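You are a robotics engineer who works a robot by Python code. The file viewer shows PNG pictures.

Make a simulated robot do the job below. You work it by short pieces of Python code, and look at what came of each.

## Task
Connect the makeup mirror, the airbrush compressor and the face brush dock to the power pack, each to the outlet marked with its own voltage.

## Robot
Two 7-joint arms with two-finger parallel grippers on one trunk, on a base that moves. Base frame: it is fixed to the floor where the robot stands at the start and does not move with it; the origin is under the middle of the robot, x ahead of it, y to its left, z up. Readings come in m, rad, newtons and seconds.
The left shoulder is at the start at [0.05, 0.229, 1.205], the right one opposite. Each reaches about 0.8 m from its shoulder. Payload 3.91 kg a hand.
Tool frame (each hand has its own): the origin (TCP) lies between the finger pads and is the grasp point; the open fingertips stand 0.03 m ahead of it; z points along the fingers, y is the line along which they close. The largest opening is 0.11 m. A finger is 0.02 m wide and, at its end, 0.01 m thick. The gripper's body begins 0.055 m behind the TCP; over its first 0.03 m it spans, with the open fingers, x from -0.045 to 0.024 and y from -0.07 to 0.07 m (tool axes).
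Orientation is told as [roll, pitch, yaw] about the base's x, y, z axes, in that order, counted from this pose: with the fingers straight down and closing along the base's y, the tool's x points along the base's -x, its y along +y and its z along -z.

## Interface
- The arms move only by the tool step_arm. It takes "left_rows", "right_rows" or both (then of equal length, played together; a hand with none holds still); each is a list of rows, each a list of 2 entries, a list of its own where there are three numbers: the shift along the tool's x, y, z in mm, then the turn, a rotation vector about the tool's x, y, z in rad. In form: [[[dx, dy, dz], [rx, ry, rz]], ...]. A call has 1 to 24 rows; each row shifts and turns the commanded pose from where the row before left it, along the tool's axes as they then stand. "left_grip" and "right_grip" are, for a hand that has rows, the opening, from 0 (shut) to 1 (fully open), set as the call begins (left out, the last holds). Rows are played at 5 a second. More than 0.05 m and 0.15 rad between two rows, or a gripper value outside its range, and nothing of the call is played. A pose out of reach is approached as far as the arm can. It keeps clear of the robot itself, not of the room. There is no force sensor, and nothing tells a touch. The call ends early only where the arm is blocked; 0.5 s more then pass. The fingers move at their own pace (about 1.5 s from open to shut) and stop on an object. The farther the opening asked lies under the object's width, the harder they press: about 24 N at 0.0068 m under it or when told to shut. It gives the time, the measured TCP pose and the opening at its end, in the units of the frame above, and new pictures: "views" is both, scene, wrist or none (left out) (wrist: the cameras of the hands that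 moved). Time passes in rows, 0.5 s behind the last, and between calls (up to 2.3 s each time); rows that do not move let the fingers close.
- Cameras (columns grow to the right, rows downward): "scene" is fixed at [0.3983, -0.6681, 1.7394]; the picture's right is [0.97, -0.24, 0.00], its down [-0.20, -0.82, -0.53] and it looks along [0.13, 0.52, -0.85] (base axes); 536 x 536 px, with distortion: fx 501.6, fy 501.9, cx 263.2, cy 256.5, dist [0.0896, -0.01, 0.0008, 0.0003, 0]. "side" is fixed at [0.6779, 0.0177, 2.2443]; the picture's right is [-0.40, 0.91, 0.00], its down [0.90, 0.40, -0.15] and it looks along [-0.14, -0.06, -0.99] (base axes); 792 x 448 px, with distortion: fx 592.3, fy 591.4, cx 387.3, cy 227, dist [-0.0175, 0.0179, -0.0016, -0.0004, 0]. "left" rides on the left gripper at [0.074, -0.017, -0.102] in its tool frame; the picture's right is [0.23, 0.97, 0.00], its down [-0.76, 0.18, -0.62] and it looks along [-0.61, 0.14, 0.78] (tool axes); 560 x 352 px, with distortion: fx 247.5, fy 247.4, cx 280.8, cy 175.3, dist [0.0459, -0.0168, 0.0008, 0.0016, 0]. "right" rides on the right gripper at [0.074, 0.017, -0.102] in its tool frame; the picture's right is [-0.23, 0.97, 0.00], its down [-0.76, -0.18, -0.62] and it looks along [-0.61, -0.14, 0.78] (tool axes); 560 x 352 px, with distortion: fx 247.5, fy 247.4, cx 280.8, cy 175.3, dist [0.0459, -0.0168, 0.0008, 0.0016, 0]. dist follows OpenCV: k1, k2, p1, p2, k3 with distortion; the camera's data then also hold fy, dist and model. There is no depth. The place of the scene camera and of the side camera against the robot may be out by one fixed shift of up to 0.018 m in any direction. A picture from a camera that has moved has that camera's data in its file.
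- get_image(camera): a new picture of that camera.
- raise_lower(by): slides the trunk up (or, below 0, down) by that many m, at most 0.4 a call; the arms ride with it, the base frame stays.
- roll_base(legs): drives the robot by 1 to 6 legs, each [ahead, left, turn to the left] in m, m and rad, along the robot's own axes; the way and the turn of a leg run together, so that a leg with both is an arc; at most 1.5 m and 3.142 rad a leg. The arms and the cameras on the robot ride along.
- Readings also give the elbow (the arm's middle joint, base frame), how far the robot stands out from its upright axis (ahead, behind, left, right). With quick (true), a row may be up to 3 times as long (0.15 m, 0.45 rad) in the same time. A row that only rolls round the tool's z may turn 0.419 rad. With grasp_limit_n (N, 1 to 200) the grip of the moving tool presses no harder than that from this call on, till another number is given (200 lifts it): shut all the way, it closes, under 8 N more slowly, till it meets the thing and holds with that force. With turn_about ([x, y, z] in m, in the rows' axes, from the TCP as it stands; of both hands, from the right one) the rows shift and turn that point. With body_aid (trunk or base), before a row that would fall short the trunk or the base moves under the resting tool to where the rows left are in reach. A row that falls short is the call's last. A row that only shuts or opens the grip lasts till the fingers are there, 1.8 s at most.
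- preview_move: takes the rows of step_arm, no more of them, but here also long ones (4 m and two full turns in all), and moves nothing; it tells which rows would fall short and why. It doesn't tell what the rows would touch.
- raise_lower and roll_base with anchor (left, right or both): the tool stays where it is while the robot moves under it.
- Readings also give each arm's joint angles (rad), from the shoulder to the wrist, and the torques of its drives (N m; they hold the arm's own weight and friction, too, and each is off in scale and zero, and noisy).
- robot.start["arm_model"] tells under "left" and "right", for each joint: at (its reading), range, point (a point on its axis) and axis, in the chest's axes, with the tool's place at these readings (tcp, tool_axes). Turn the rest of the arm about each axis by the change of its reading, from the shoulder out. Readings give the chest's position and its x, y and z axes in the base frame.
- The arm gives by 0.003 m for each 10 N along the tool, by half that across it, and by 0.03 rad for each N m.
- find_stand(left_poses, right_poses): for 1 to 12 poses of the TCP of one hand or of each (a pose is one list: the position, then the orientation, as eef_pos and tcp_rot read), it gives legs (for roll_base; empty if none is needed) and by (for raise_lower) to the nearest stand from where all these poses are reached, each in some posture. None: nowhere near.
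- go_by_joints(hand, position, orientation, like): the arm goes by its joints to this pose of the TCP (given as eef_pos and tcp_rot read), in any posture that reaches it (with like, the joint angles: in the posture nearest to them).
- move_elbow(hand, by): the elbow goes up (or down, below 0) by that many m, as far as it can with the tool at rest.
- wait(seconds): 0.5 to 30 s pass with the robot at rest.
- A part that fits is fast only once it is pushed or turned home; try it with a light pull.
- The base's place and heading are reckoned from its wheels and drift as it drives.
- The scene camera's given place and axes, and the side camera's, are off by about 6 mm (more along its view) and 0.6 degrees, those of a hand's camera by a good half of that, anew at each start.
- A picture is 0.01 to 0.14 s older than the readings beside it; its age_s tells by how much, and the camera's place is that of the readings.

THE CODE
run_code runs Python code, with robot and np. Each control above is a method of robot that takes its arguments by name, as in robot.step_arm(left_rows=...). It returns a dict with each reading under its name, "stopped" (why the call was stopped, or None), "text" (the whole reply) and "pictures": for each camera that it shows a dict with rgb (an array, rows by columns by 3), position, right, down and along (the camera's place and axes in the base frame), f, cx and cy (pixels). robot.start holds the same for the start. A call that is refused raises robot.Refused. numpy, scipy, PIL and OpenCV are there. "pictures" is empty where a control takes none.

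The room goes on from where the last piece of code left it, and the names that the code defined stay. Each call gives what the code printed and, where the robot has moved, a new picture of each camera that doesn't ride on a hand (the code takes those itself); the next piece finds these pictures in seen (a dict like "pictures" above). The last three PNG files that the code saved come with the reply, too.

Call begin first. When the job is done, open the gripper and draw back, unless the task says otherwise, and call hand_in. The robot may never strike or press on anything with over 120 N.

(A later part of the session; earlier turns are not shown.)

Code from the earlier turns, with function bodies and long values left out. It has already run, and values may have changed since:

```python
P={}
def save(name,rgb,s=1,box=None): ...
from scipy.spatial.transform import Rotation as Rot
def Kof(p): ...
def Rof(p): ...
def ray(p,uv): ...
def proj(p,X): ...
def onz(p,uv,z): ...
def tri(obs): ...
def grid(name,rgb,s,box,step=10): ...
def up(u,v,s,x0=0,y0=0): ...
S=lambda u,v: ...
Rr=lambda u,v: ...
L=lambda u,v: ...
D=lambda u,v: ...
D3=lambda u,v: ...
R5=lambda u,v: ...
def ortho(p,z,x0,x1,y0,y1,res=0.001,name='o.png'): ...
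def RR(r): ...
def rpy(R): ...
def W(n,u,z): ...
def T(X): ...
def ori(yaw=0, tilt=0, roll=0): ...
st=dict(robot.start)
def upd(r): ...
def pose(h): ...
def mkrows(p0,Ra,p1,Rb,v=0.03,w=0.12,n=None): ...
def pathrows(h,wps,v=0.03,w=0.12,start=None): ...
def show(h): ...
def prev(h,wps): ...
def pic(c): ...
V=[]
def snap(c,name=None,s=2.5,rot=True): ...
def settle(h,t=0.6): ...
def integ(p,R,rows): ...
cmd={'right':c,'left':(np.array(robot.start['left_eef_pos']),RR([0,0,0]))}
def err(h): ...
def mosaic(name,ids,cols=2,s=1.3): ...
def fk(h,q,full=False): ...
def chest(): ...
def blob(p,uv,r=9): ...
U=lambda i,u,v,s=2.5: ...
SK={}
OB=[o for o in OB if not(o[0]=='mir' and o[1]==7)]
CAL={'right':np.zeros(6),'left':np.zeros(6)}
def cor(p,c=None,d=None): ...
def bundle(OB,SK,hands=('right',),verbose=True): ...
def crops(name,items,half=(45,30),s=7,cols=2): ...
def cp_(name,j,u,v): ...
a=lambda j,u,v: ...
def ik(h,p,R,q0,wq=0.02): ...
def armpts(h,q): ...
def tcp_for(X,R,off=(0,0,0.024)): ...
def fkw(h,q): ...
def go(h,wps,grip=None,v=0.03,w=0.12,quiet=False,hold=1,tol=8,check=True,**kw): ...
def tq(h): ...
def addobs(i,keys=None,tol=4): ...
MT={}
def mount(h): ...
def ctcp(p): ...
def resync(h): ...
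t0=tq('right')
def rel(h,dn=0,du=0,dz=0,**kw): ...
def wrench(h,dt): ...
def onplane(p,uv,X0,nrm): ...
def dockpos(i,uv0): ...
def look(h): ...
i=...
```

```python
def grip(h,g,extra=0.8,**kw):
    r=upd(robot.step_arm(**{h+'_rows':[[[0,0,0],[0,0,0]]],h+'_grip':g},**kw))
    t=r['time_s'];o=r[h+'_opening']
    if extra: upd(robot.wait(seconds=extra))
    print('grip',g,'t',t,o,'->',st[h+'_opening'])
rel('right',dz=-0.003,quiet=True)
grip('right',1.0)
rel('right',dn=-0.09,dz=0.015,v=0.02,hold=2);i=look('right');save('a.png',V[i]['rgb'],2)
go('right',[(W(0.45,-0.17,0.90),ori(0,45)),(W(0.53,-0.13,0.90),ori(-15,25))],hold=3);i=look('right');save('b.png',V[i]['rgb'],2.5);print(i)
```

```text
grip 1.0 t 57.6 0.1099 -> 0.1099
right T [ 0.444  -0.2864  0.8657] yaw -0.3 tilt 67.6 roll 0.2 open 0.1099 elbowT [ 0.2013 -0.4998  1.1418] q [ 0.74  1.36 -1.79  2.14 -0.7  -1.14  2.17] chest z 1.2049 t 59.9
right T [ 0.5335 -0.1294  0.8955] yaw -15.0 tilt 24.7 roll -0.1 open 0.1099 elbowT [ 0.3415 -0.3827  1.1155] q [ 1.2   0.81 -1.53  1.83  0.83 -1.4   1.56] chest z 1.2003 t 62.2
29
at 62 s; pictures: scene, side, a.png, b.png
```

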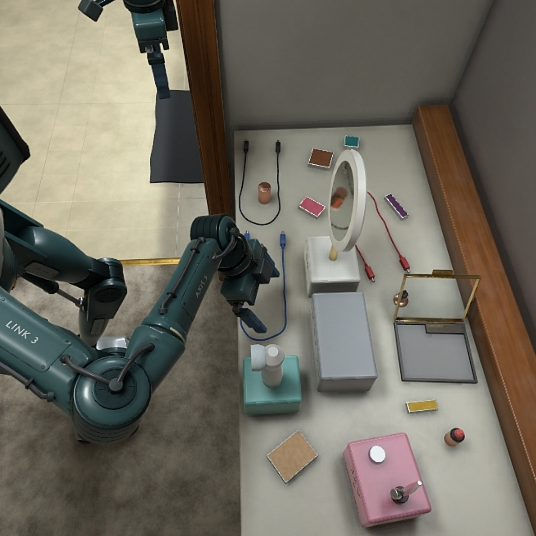

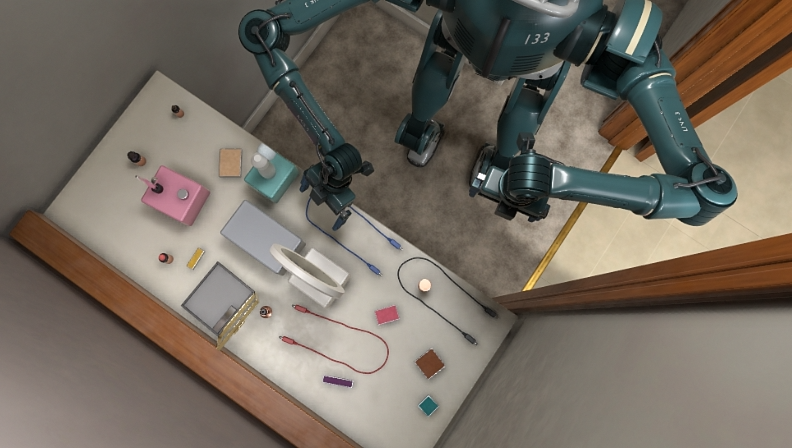

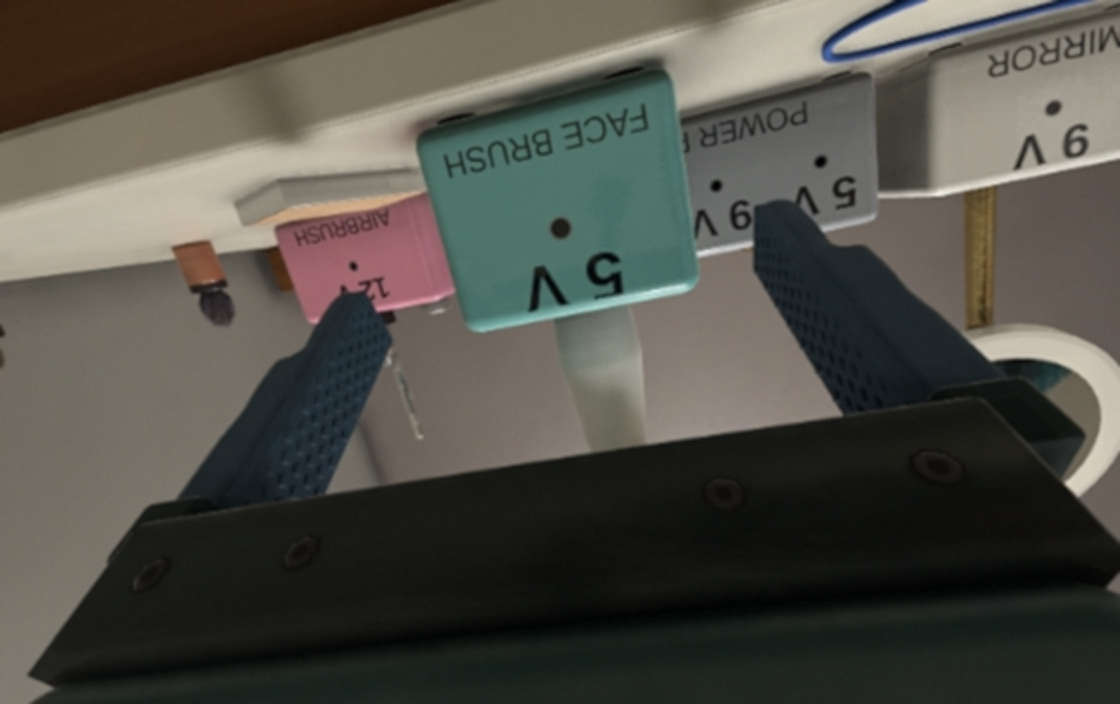

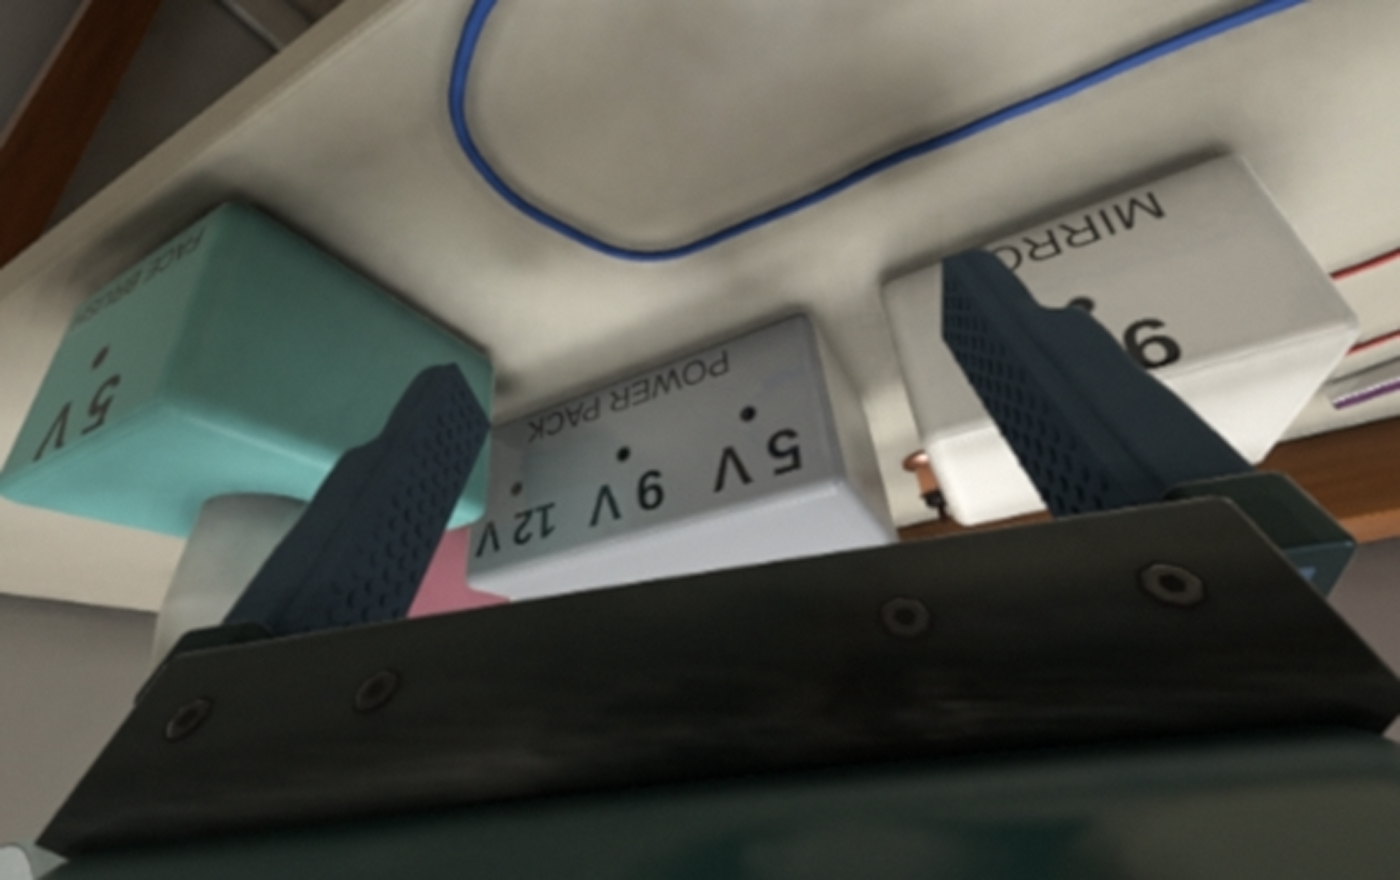

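```python
SK['dock0']=SK['dock'].copy();OB=[(('dock0' if k=='dock' else k),i,uv) for k,i,uv in OB]
SK['dock']=tri([(cor(V[28]),up(561,228,2)),(cor(V[29]),up(100,357,2.5))])[0];print(T(SK['dock']))
SK['p12']=SK['p9']*2-SK['p5']
addobs(28,['mir','p5','p9','comp','dock']);addobs(29,['p5','p9','p12','dock'])
go('right',[(W(0.53,-0.13,1.03),ori(0,20))],quiet=True)
upd(robot.raise_lower(by=-0.05));upd(robot.wait(seconds=.5));resync('right');cmd['left']=pose('left');show('right');show('left')
go('right',[(W(0.53,-0.13,1.08),ori(0,20)),(W(0.58,-0.17,1.08),ori(90,15)),(W(0.675,-0.19,1.04),ori(90,15)),(W(0.678,-0.19,0.96),ori(90,15))],hold=3)
i=look('right');save('a.png',V[i]['rgb'],2.5);print(i)
```

```text
[ 0.4942 -0.2822  0.8416]
mir 28 [526.2056  53.58  ] [-2.4  0.1]
p5 28 [409.8834  80.3948] [-1.4 -0. ]
p9 28 [357.647  92.508] [-0.8 -0. ]
comp 28 [176.2756 132.6551] [ 0.1 -0.5]
dock 28 [279.8277 113.7399] [-0.8  1.1]
p5 29 [298.7775 165.1136] [ 1.4 -1.2]
p9 29 [248.8645 181.2073] [ 1.4 -1.1]
p12 29 [206.2187 194.9333] [ 1.5 -1.1]
dock 29 [ 39.671  142.5604] [ 0.7 -0.8]
right T [ 0.5325 -0.13    0.9775] yaw -0.0 tilt 19.8 roll 0.0 open 0.1099 elbowT [ 0.3401 -0.4018  1.1303] q [ 1.44  0.89 -1.4   1.91  1.19 -1.53  1.19] chest z 1.1547 t 65.5
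left T [0.3648 0.2009 1.1072] yaw 10.9 tilt -0.0 roll 0.1 open 0.1099 elbowT [0.2095 0.4514 1.2401] q [ 1.91  0.67 -1.5   1.9  -1.23  1.74 -1.87] chest z 1.1547 t 65.5
right T [ 0.6787 -0.1886  0.9575] yaw 90.1 tilt 15.2 roll 0.0 open 0.1099 elbowT [ 0.3854 -0.3079  1.1232] q [ 1.42  0.55 -1.22  0.69  1.54 -1.57 -1.27] chest z 1.1595 t 71.7
30
at 72 s; pictures: scene, side, a.png
```

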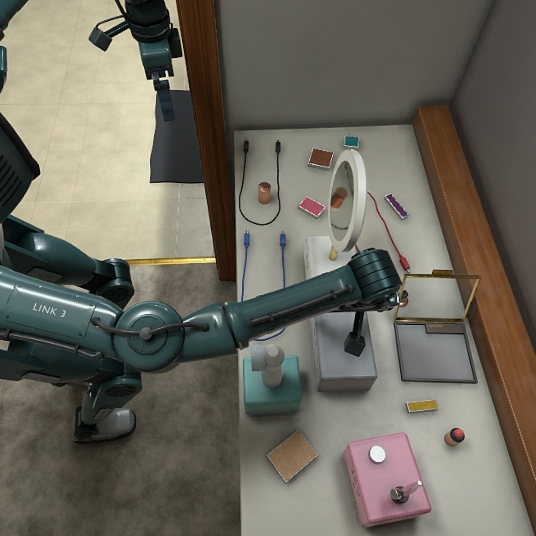

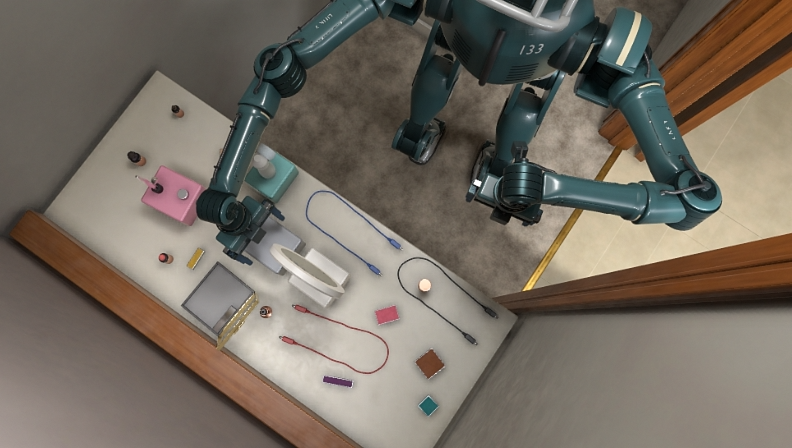

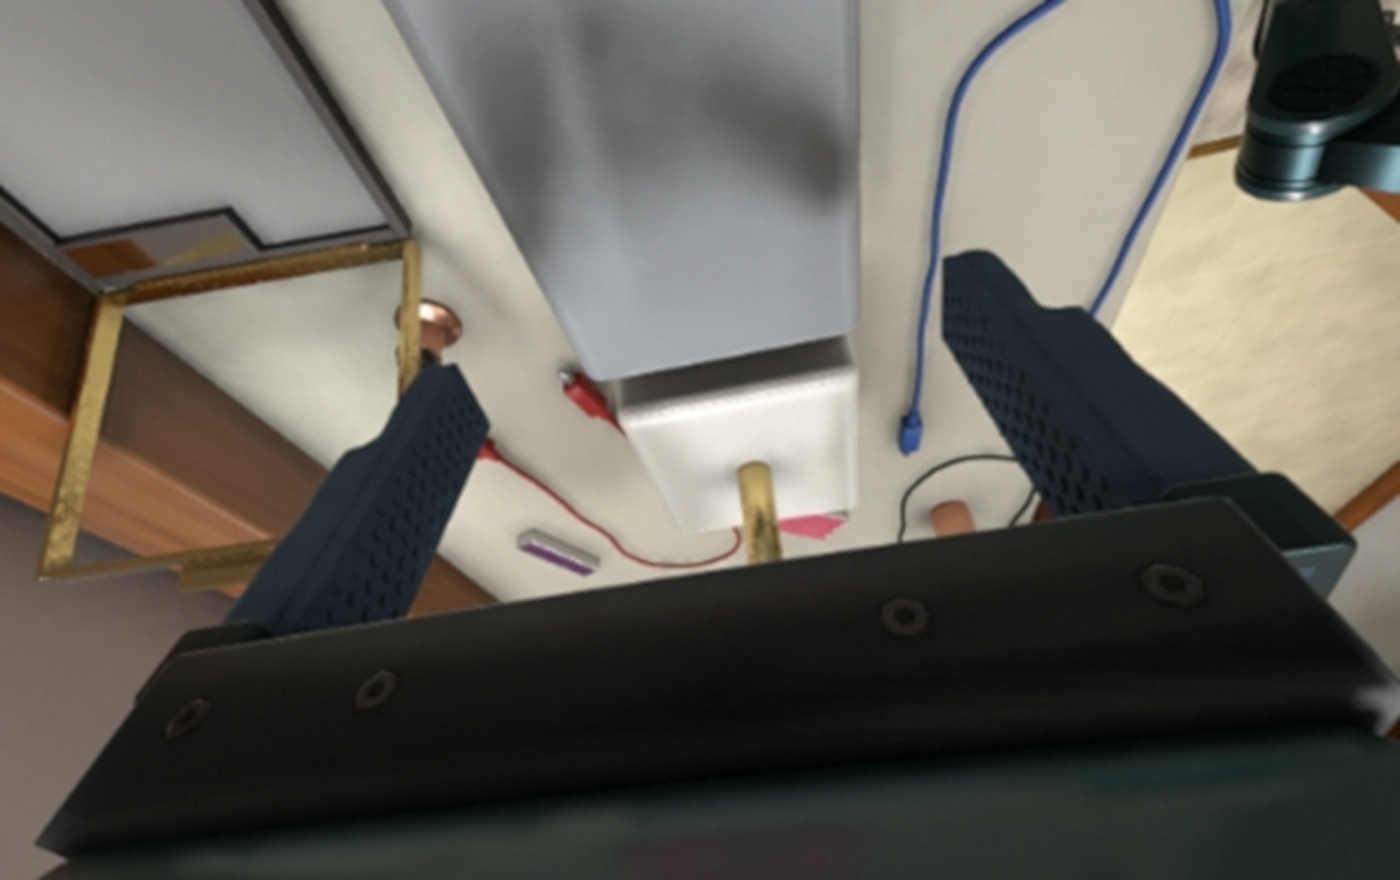

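```python
c=cor(V[30])
for nm,pl in {'back':[(386,0),(490,195),(585,370)],'front':[(860,0),(859,160),(859,320)]}.items():
    print(nm,[T(onz(c,up(u,v,2.5),0.8775)) for u,v in pl])
print('glass corner',T(onz(c,up(410,240,2.5),0.808)),T(onz(c,up(245,0,2.5),0.808)))
print('lid top far',T(tri([(c,up(42,578,2.5)),S(840,527)])[0]), 'lid top near',T(tri([S(614,526),D3(473,628)])[0]))
print('red',T(onz(c,up(586,397,2.5),0.806)),T(onz(c,up(566,377,2.5),0.806)))
```

```text
back [array([ 0.7251, -0.2464,  0.8775]), array([ 0.726 , -0.2012,  0.8775]), array([ 0.727 , -0.1303,  0.8775])]
front [array([ 0.6276, -0.2226,  0.8775]), array([ 0.6283, -0.1857,  0.8775]), array([ 0.6292, -0.1274,  0.8775])]
glass corner [ 0.797  -0.1539  0.808 ] [ 0.7945 -0.239   0.808 ]
lid top far [ 0.9449 -0.1238  0.9167] lid top near [ 0.8032 -0.1176  0.9143]
red [ 0.7659 -0.0392  0.806 ] [ 0.77   -0.0575  0.806 ]
at 72 s; pictures: none, as the robot has not moved
```

```python
def est(h):
    p=pic(h);p['cam']=h;a,Ra=ctcp(p);b,Rb=pose(h)
    R=Rot.from_matrix([Ra,Rb]).mean().as_matrix()
    return (a+b)/2,R
def fine(h,p,R=None,tolp=0.0008,n=3,verbose=True,**kw):
    R=cmd[h][1] if R is None else R
    for k in range(n):
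        a,Ra=est(h);d=np.array(p)-a;dR=R@Ra.T
        if np.linalg.norm(d)<tolp and Rot.from_matrix(dR).magnitude()<0.006: break
        go(h,[(cmd[h][0]+d,dR@cmd[h][1])],quiet=True,hold=2,v=kw.get('v',0.01))
    a,Ra=est(h)
    if verbose: print('fine',k,T(a-np.array(p))*1000,np.degrees(T(Rot.from_matrix(Ra@R.T).as_rotvec())))
Rg=ori(89.1,12)
fine('right',W(0.677,-0.205,0.925),Rg)
rel('right',dz=-0.022,v=0.01,hold=1);i=look('right');print(T(est('right')[0]));save('a.png',V[i]['rgb'],2)
```

```text
fine 2 [-1.2287 -0.1088 -0.3648] [-0.1508 -0.1149 -0.0256]
right T [ 0.6758 -0.2051  0.9034] yaw 89.0 tilt 12.1 roll 0.1 open 0.1099 elbowT [ 0.3814 -0.3117  1.1002] q [ 1.34  0.56 -1.23  0.69  1.48 -1.48 -1.28] chest z 1.1595 t 75.5
[ 0.6767 -0.2044  0.9038]
at 76 s; pictures: scene, side, a.png
```

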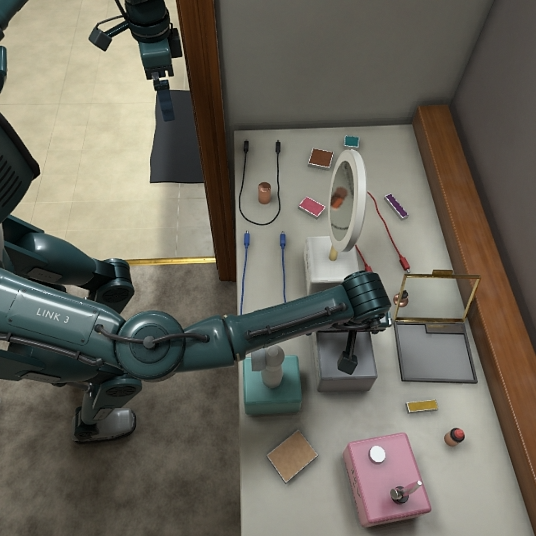

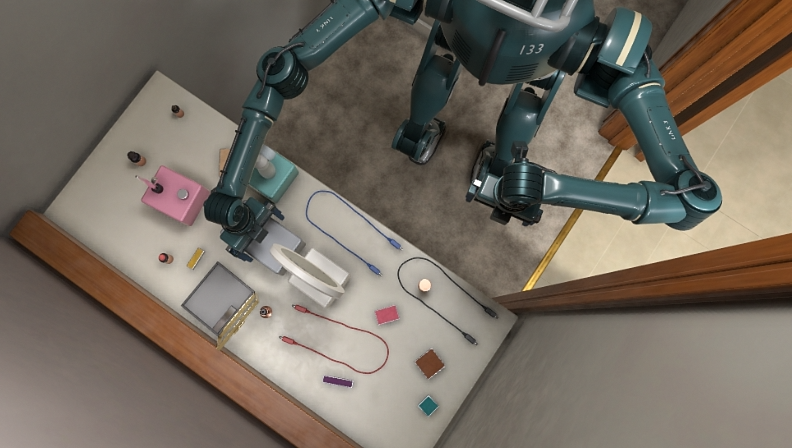

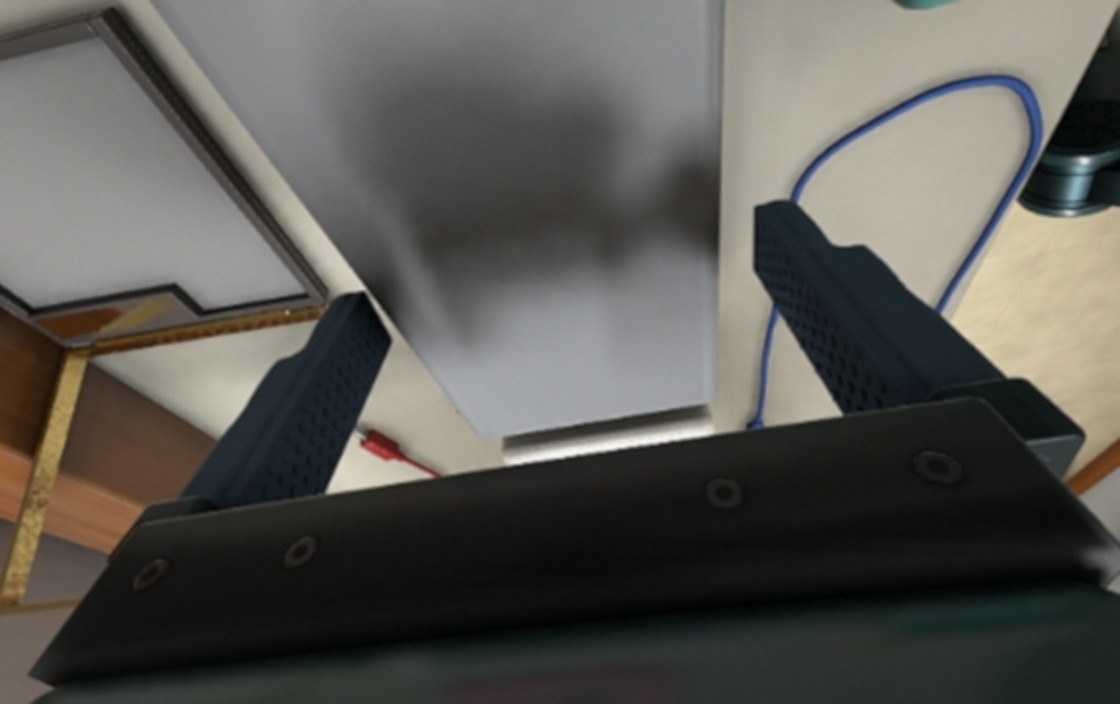

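```python
def toolcam(h):
    t,Rm=MT[h];c=CAL[h];p=dict([v for v in V if v['cam']==h][0]);p['position']=t+Rm@c[:3];p['right'],p['down'],p['along']=(Rm@Rot.from_rotvec(c[3:]).as_matrix()).T;p['cam']='done';return p
tc=toolcam('right');print(tc['position'])
for uv in [(944,258),(944,336),(456,365),(490,425)]:
    print(uv,onplane(tc,up(*uv,2.5),np.array([0,0,0.03]),np.array([0,0,1.]))*1000, onplane(tc,up(*uv,2.5),np.array([0,0.055*np.sign(uv[0]-700),0]),np.array([0,1.,0]))*1000)
c=cor(V[31])
for nm,pl in {'back':[(153,0),(362,282),(475,432)],'front':[(724,0),(720,200),(716,398)]}.items():
    print(nm,[T(onz(c,up(u,v,2),0.8775)) for u,v in pl])
print(T(ctcp(V[31])[0]))
```

```text
[ 0.0717  0.0205 -0.0969]
(944, 258) [ 9.1637 58.0388 30.    ] [14.2271 55.     19.7225]
(944, 336) [-9.9439 58.2594 30.    ] [-2.8948 55.     19.0407]
(456, 365) [  8.6075 -54.7075  30.    ] [  8.3622 -55.      30.4936]
(490, 425) [ -9.8317 -54.7389  30.    ] [-10.1146 -55.      30.4405]
back [array([ 0.7266, -0.2816,  0.8775]), array([ 0.728 , -0.2138,  0.8775]), array([ 0.7287, -0.1273,  0.8775])]
front [array([ 0.6294, -0.2564,  0.8775]), array([ 0.6297, -0.2135,  0.8775]), array([ 0.6312, -0.1221,  0.8775])]
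[ 0.6777 -0.2038  0.9042]
at 76 s; pictures: none, as the robot has not moved
```

```python
rel('right',dn=0.0025,quiet=True)
rel('right',dz=-0.028,v=0.008,hold=2);t0=tq('right')
grip('right',0.0,extra=1.5);print(wrench('right',tq('right')-t0),err('right'))
i=look('right');save('a.png',V[i]['rgb'],2)
rel('right',dz=0.002,dn=0.006,v=0.003,hold=1);print(wrench('right',tq('right')-t0),err('right'))
i=look('right');save('b.png',V[i]['rgb'],2)
```

```text
right T [ 0.6765 -0.2052  0.8756] yaw 89.1 tilt 12.3 roll 0.0 open 0.1099 elbowT [ 0.3831 -0.301   1.0892] q [ 1.3   0.52 -1.22  0.62  1.48 -1.44 -1.32] chest z 1.1595 t 77.5
grip 0.0 t 78.7 0.1002 -> 0.1001
[-5.9659 -0.2379  1.3334] (array([-0.2677,  0.3825, -1.2565]), array([ 0.2541, -0.1702, -0.0827]))
right T [ 0.6797 -0.2049  0.8752] yaw 88.9 tilt 11.9 roll 0.3 open 0.1002 elbowT [ 0.3851 -0.2932  1.09  ] q [ 1.31  0.49 -1.22  0.55  1.47 -1.45 -1.35] chest z 1.1603 t 81.2
[6.7065 1.1105 1.5216] (array([-3.7737,  0.6523, -3.1561]), array([-0.1994,  0.1177, -0.137 ]))
at 81 s; pictures: scene, side, a.png, b.png
```

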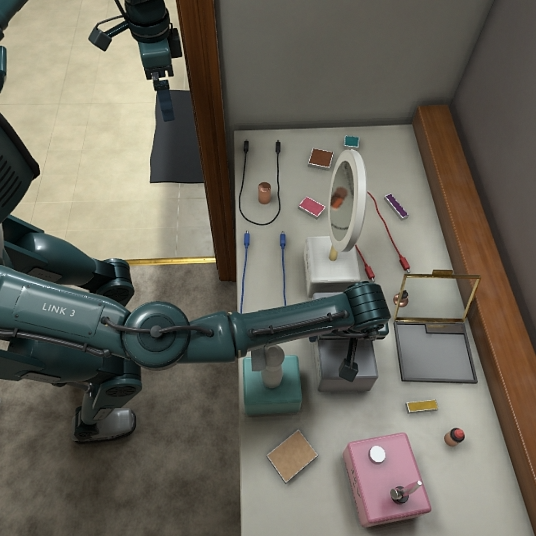

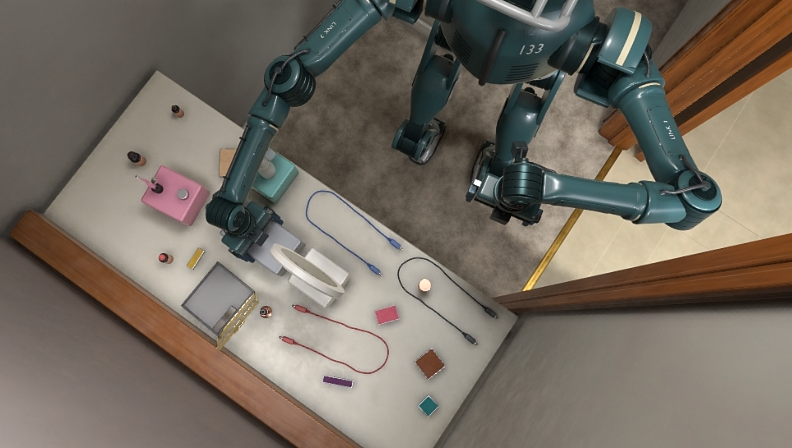

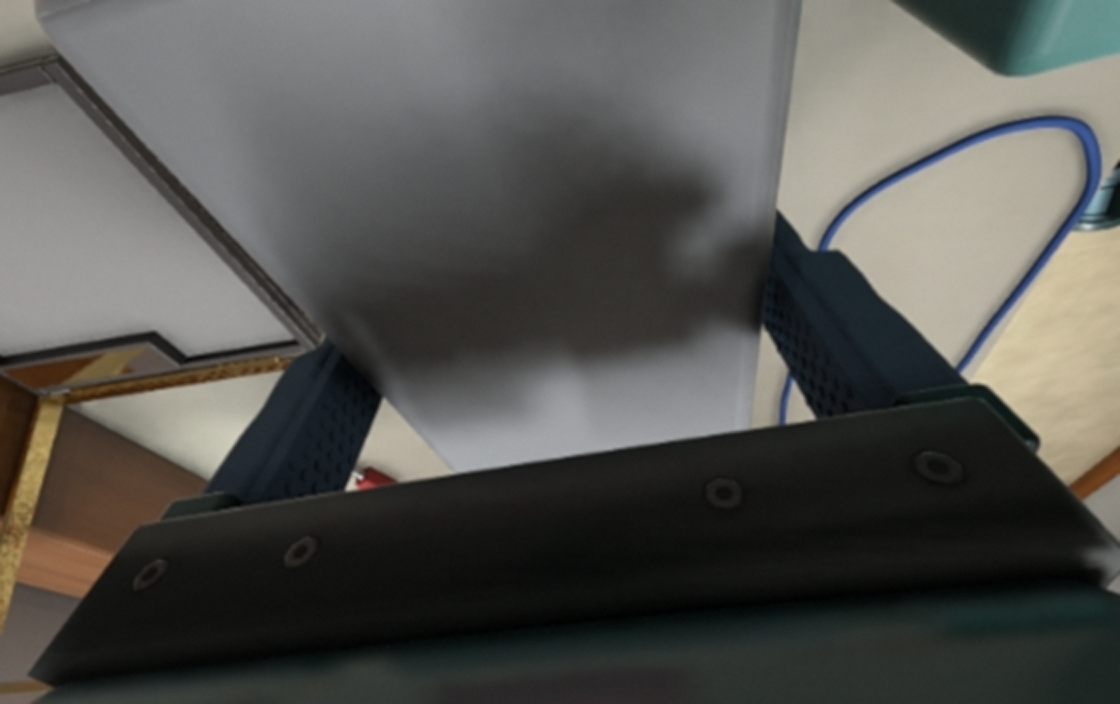

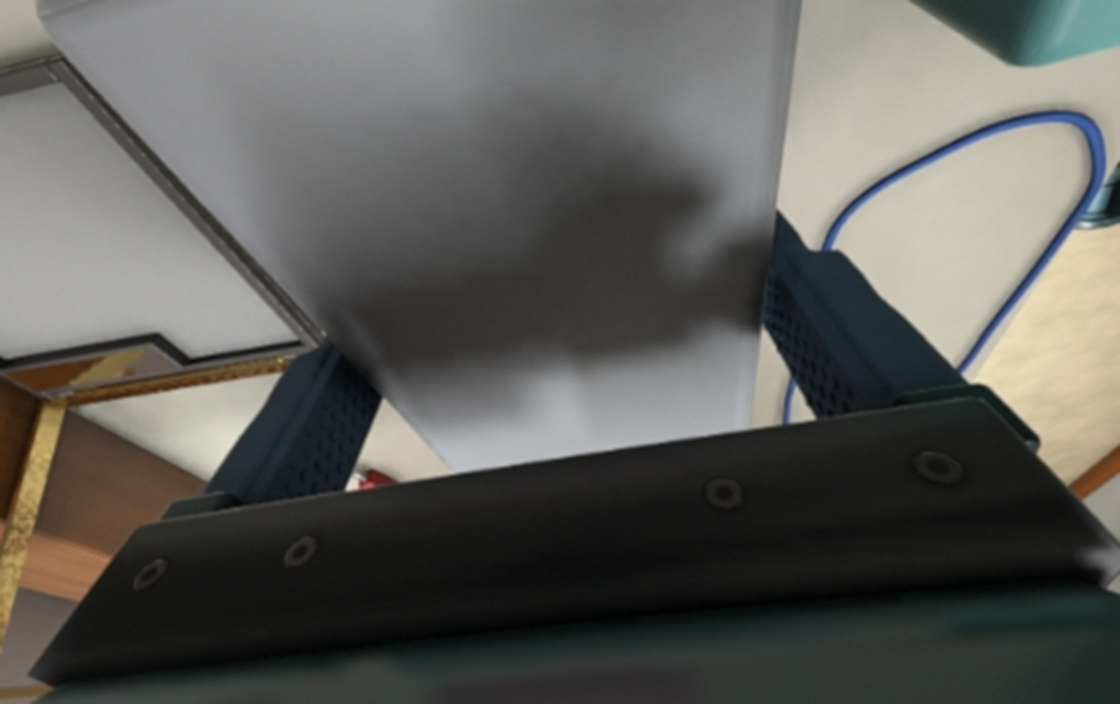

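```python
sc=P['scene'];sd=P['side']
for uv in [(218,281),(235,281),(215,259),(100,262)]: print(uv,T(onz(sc,uv,0.0)))
# vertical edges of the door frame: rays in the top view
for uv in [(178,0),(198,130),(212,0),(228,150),(233,130)]:
    o,d=ray(sc,uv);print(uv,[ (T(o+d*t)) for t in [(0.40-T(o)[1])/T(d)[1],(0.52-T(o)[1])/T(d)[1]]])
for uv in [(495,298),(525,291),(700,252),(790,235),(790,260),(790,300),(517,316),(620,152),(600,132)]:
    o,d=ray(sd,uv);print(uv,T(onz(sd,uv,0)),T(onz(sd,uv,1.0)),T(onz(sd,uv,1.3)))
grid('a.png',seen['side']['rgb'],3,(400,0,792,448),20)
```

```text
(218, 281) [0.3924 0.4083 0.    ]
(235, 281) [0.4598 0.4044 0.    ]
(215, 259) [0.381 0.512 0.   ]
(100, 262) [-0.0808  0.5244  0.    ]
(178, 0) [array([0.4024, 0.4   , 1.1491]), array([0.3885, 0.52  , 1.077 ])]
(198, 130) [array([0.4027, 0.4   , 0.8084]), array([0.3889, 0.52  , 0.6946])]
(212, 0) [array([0.4695, 0.4   , 1.1475]), array([0.4638, 0.52  , 1.0752])]
(228, 150) [array([0.4757, 0.4   , 0.7324]), array([0.4707, 0.52  , 0.6093])]
(233, 130) [array([0.493 , 0.4   , 0.8039]), array([0.4902, 0.52  , 0.6896])]
(495, 298) [0.3792 0.4415 0.    ] [0.5055 0.3089 1.    ] [0.5434 0.2691 1.3   ]
(525, 291) [0.2929 0.5207 0.    ] [0.4577 0.3528 1.    ] [0.5071 0.3024 1.3   ]
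(700, 252) [-0.2114  0.9935  0.    ] [0.1781 0.6149 1.    ] [0.2949 0.5013 1.3   ]
(790, 235) [-0.4645  1.2465  0.    ] [0.0377 0.7552 1.    ] [0.1884 0.6078 1.3   ]
(790, 260) [-0.3797  1.2934  0.    ] [0.0848 0.7812 1.    ] [0.2241 0.6275 1.3   ]
(790, 300) [-0.246   1.3672  0.    ] [0.1589 0.8221 1.    ] [0.2803 0.6586 1.3   ]
(517, 316) [0.3888 0.5464 0.    ] [0.5108 0.367  1.    ] [0.5474 0.3132 1.3   ]
(620, 152) [-0.375   0.5355  0.    ] [0.0874 0.361  1.    ] [0.2261 0.3086 1.3   ]
(600, 132) [-0.3997  0.4283  0.    ] [0.0737 0.3016 1.    ] [0.2157 0.2635 1.3   ]
at 81 s; pictures: a.png
```

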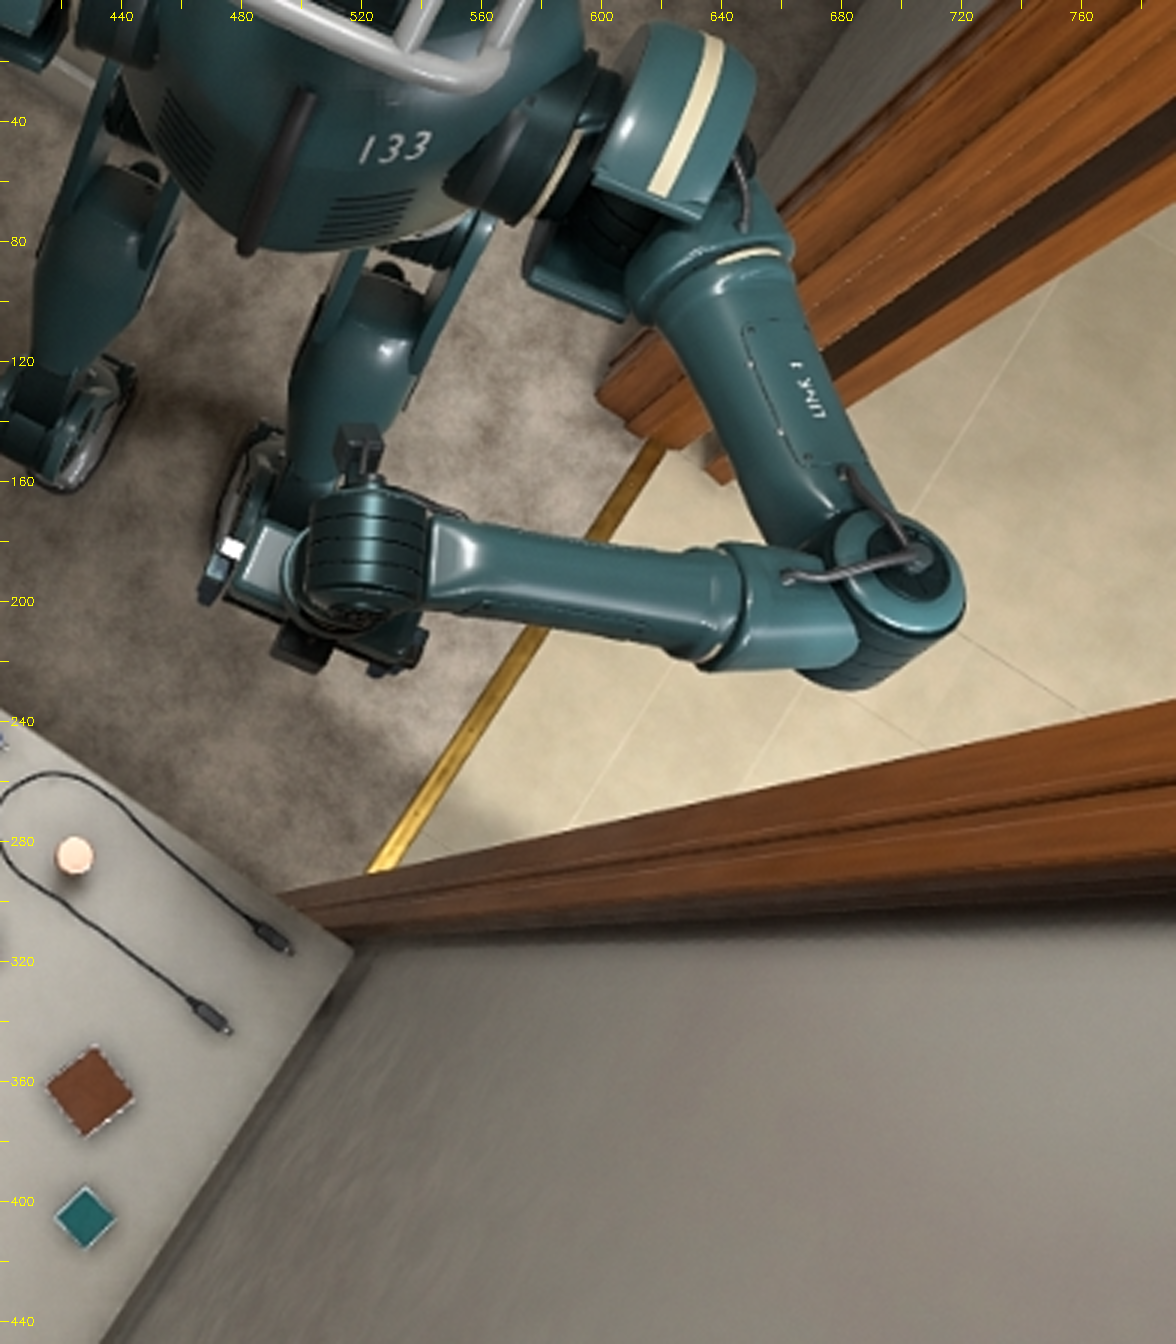

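```python
r=upd(robot.roll_base(legs=[[0.05,0,0]],anchor='right'));print(r['text'][-700:],r['stopped']);upd(robot.wait(seconds=.5));show('right');show('left');print(err('right'),wrench('right',tq('right')-t0))
i=look('right');save('a.png',V[i]['rgb'],2)
```

```text
eft_joint angles: [1.901, 0.675, -1.515, 1.913, -1.237, 1.726, -1.869]
left_joint torques: [12.63, -1.13, 6.26, -0.98, 0.04, 0.08, 0.04]
left_elbow: [0.3399, 0.4049, 1.2465]
right_eef_pos: [0.6292, -0.3278, 0.8751]
right_tcp_rot: [0.006, -0.209, 1.367]
right_opening: 0.1001
right_joint angles: [1.216, 0.738, -1.236, 1.028, 1.491, -1.426, -1.131]
right_joint torques: [16.15, 1.55, 6.46, 0.81, 0.28, 1.29, -0.12]
right_elbow: [0.3301, -0.4252, 1.0821]
trunk travel left (down, up): [-0.381, 0.122]
robot x, y, heading: [0.0524, -0.0006, 0.0]
stands out: [0.647, 0.295, 0.466, 0.49]
chest position: [0.0496, 0.0009, 1.161]
chest axes: [[1.0, 0.0008, 0.0004], [-0.0008, 1.0, 0.0], [-0.0004, 0.0, 1.0]] None
right T [ 0.6792 -0.2047  0.875 ] yaw 88.9 tilt 11.9 roll 0.1 open 0.1001 elbowT [ 0.4004 -0.3559  1.0811] q [ 1.22  0.74 -1.24  1.03  1.49 -1.42 -1.13] chest z 1.161 t 83.2
left T [0.4121 0.2115 1.1072] yaw 10.9 tilt -0.0 roll 0.1 open 0.1099 elbowT [0.2584 0.4612 1.2465] q [ 1.9   0.68 -1.52  1.92 -1.24  1.72 -1.87] chest z 1.161 t 83.2
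(array([-4.2226,  0.8725, -3.3561]), array([-0.2607, -0.1054, -0.1847])) [ 0.2808 -0.2044 -0.0034]
at 83 s; pictures: scene, side, a.png
```

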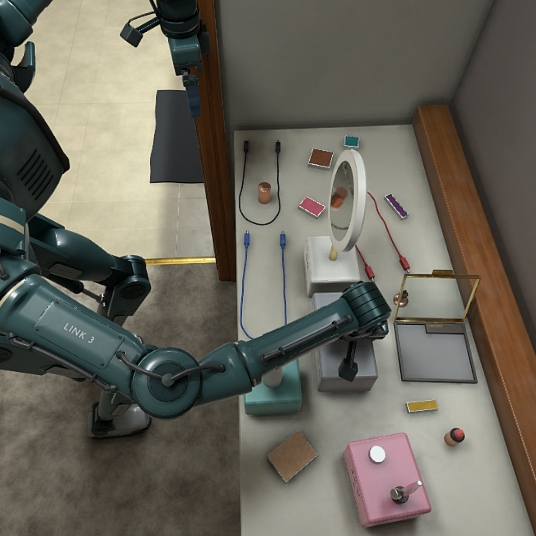

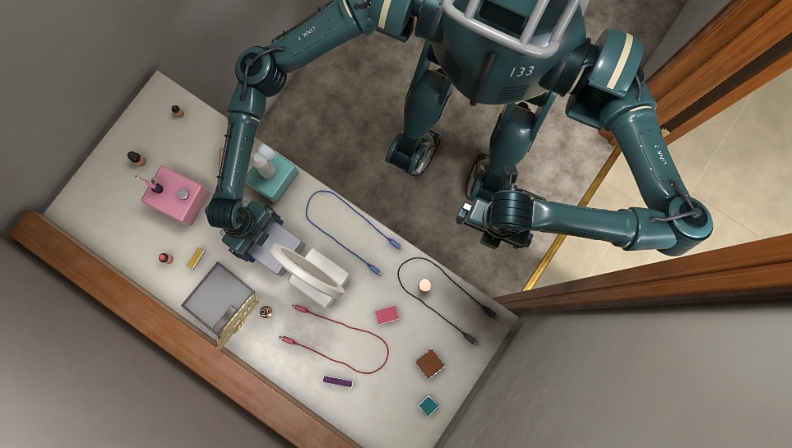

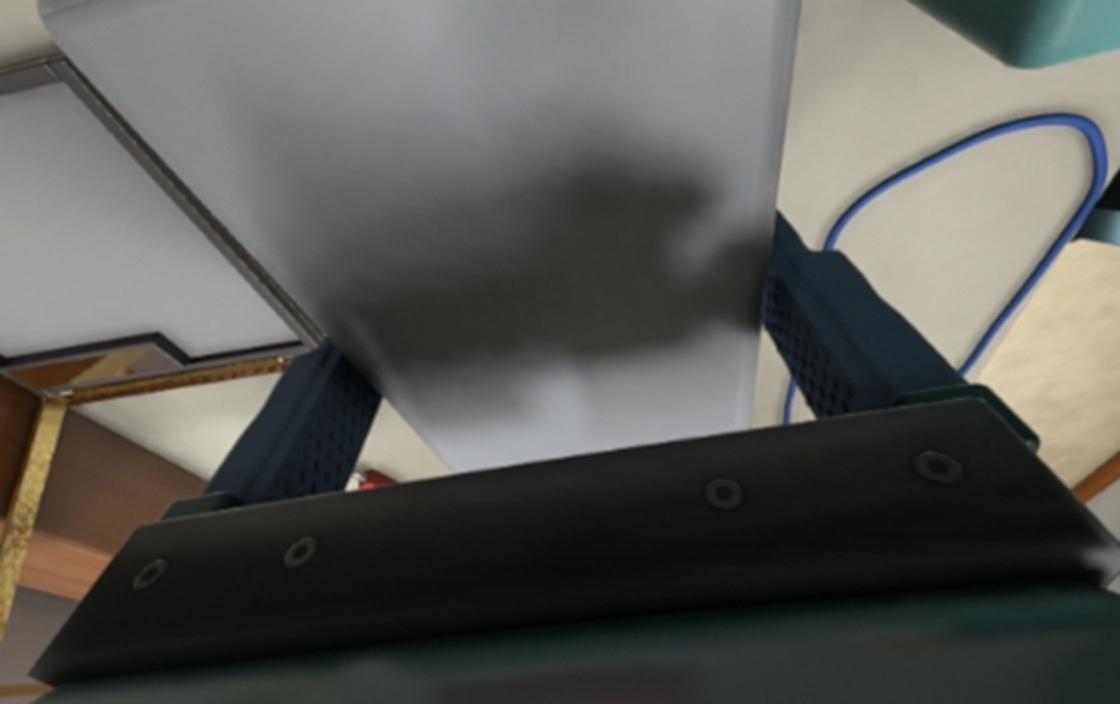

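```python
resync('right');cmd['left']=pose('left')
go('right',[(W(0.714,-0.187,0.8785),None)],v=0.005,hold=2);print(wrench('right',tq('right')-t0),err('right'))
a,Ra=est('right');print(T(a))
go('right',[(W(*T(a)[:2],0.8755),None)],v=0.005,hold=1)
grip('right',1.0,extra=0)
i=look('right');save('a.png',V[i]['rgb'],2)
rel('right',dz=0.07,v=0.012,hold=2)
i=look('right');save('b.png',V[i]['rgb'],2)
```

```text
right T [ 0.7118 -0.1895  0.8759] yaw 88.8 tilt 11.5 roll 0.3 open 0.1001 elbowT [ 0.4235 -0.3093  1.0879] q [ 1.27  0.58 -1.23  0.75  1.47 -1.44 -1.24] chest z 1.1609 t 85.3
[3.7027 2.2892 4.3661] (array([-2.1523, -2.5496, -2.6018]), array([-0.3381,  0.3077, -0.0684]))
[ 0.7127 -0.1898  0.8756]
right T [ 0.7115 -0.1895  0.8757] yaw 89.0 tilt 11.7 roll 0.1 open 0.1001 elbowT [ 0.4233 -0.3075  1.0865] q [ 1.27  0.58 -1.23  0.76  1.47 -1.44 -1.23] chest z 1.1611 t 85.8
grip 1.0 t 86.7 0.11 -> 0.11
right T [ 0.7127 -0.1913  0.9442] yaw 88.8 tilt 11.7 roll 0.1 open 0.11 elbowT [ 0.4278 -0.3193  1.11  ] q [ 1.38  0.62 -1.2   0.85  1.47 -1.58 -1.17] chest z 1.154 t 88.3
at 88 s; pictures: scene, side, a.png, b.png
```

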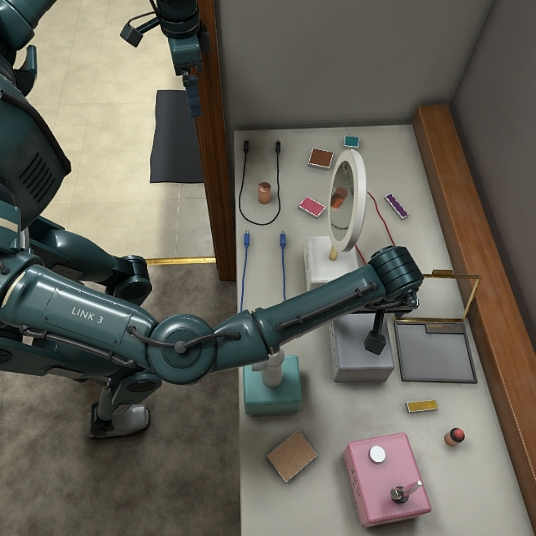

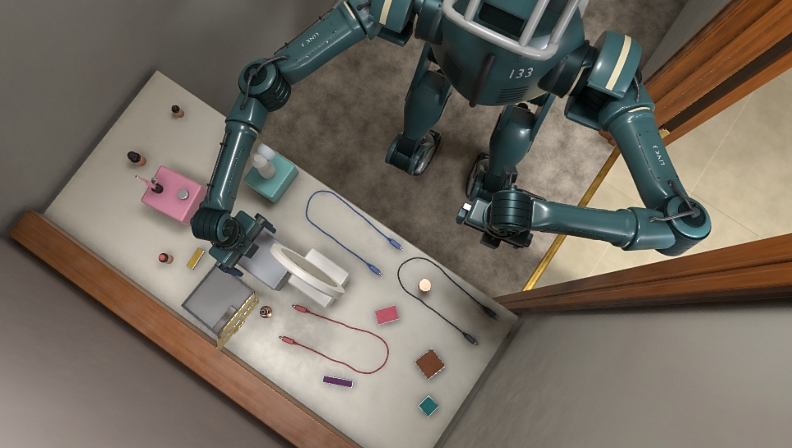

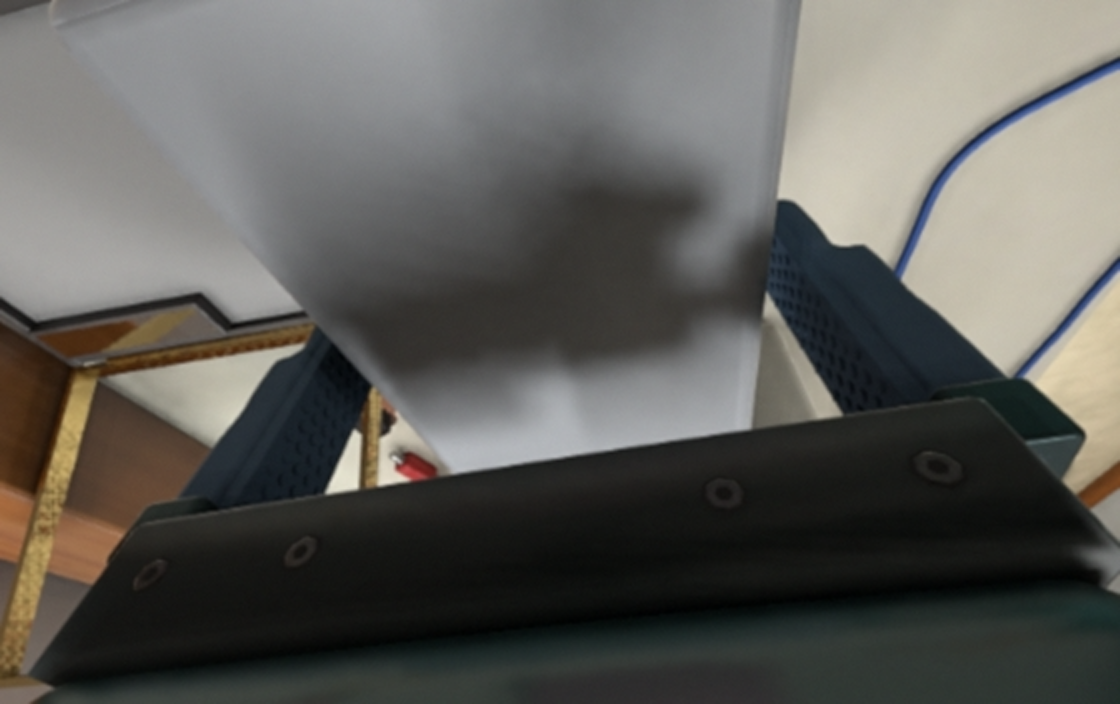

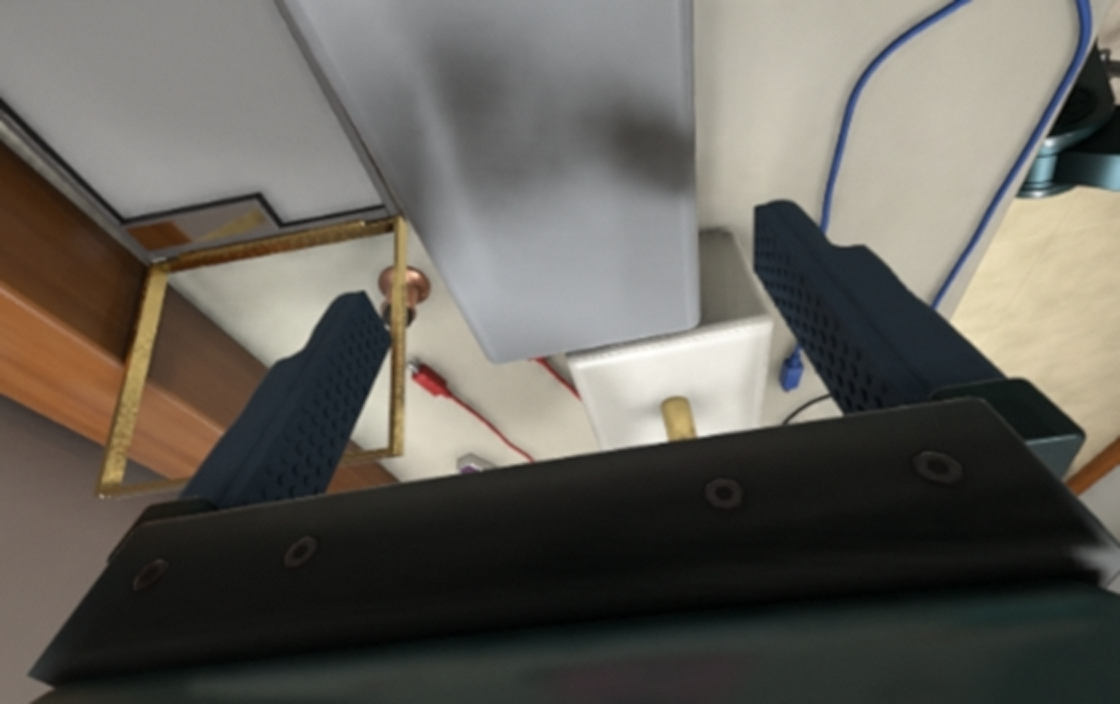

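```python
for uv in [(170,658),(1230,500),(38,845),(1400,690)]:
    print(uv,onplane(tc,up(*uv,2.5),np.array([0.024,0,0.0]),np.array([1.,0,0]))*1000)
go('right',[(W(0.70,-0.20,1.06),None),(W(0.58,-0.17,1.08),ori(70,15)),(W(0.55,-0.13,1.07),ori(0,20))],quiet=True)
go('right',[(W(0.56,-0.13,0.92),ori(-10,20))],hold=3);i1=look('right');save('a.png',V[i1]['rgb'],2.5)
go('right',[(W(0.56,-0.10,0.88),ori(0,25))],hold=3);i2=look('right');save('b.png',V[i2]['rgb'],2.5)
SK0={k:v.copy() for k,v in SK.items()};OB0=list(OB)
for k in('p5','p9','p12'):SK[k]=SK[k]+W(0.035,0.016,0)
OB=[]
for i in(i1,i2):addobs(i,['mir','p5','p9','p12','dock'],tol=7)
for k,i,uv in OB:print(k,i,T(onz(cor(V[i]),uv,0.8424)))
```

```text
(170, 658) [ 24.     -51.5838 -57.0025]
(1230, 500) [ 24.      56.0583 -57.2671]
(38, 845) [ 24.     -50.8213 -75.3966]
(1400, 690) [ 24.      55.4939 -74.6469]
right T [ 0.5576 -0.1296  0.9187] yaw -9.6 tilt 19.7 roll -0.3 open 0.11 elbowT [ 0.3767 -0.395   1.0839] q [ 1.19  0.89 -1.3   1.96  1.   -1.57  1.39] chest z 1.1582 t 94.7
right T [ 0.5589 -0.0997  0.878 ] yaw -0.0 tilt 24.9 roll -0.1 open 0.11 elbowT [ 0.3811 -0.3844  1.061 ] q [ 1.12  0.83 -1.37  1.96  0.82 -1.44  1.32] chest z 1.1582 t 95.8
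mir 37 [410.4068 102.5208] [0.6 0.4]
p5 37 [306.8398 159.045 ] [ 0.4 -0.1]
p9 37 [257.0088 173.0278] [ 0.2 -0.3]
p12 37 [212.5393 185.5115] [-0.1 -0.4]
mir 38 [364.8564 155.7875] [-1.5  0.3]
p5 38 [260.1372 192.0883] [-0.9 -0.1]
p9 38 [205.3987 201.4177] [-1.2 -0. ]
mir 37 [ 0.6293 -0.0405  0.8424]
p5 37 [ 0.6629 -0.1342  0.8424]
p9 37 [ 0.662  -0.1892  0.8424]
p12 37 [ 0.6611 -0.2441  0.8424]
mir 38 [ 0.6287 -0.042   0.8424]
p5 38 [ 0.6623 -0.1353  0.8424]
p9 38 [ 0.6619 -0.1905  0.8424]
at 96 s; pictures: scene, side, a.png, b.png
```

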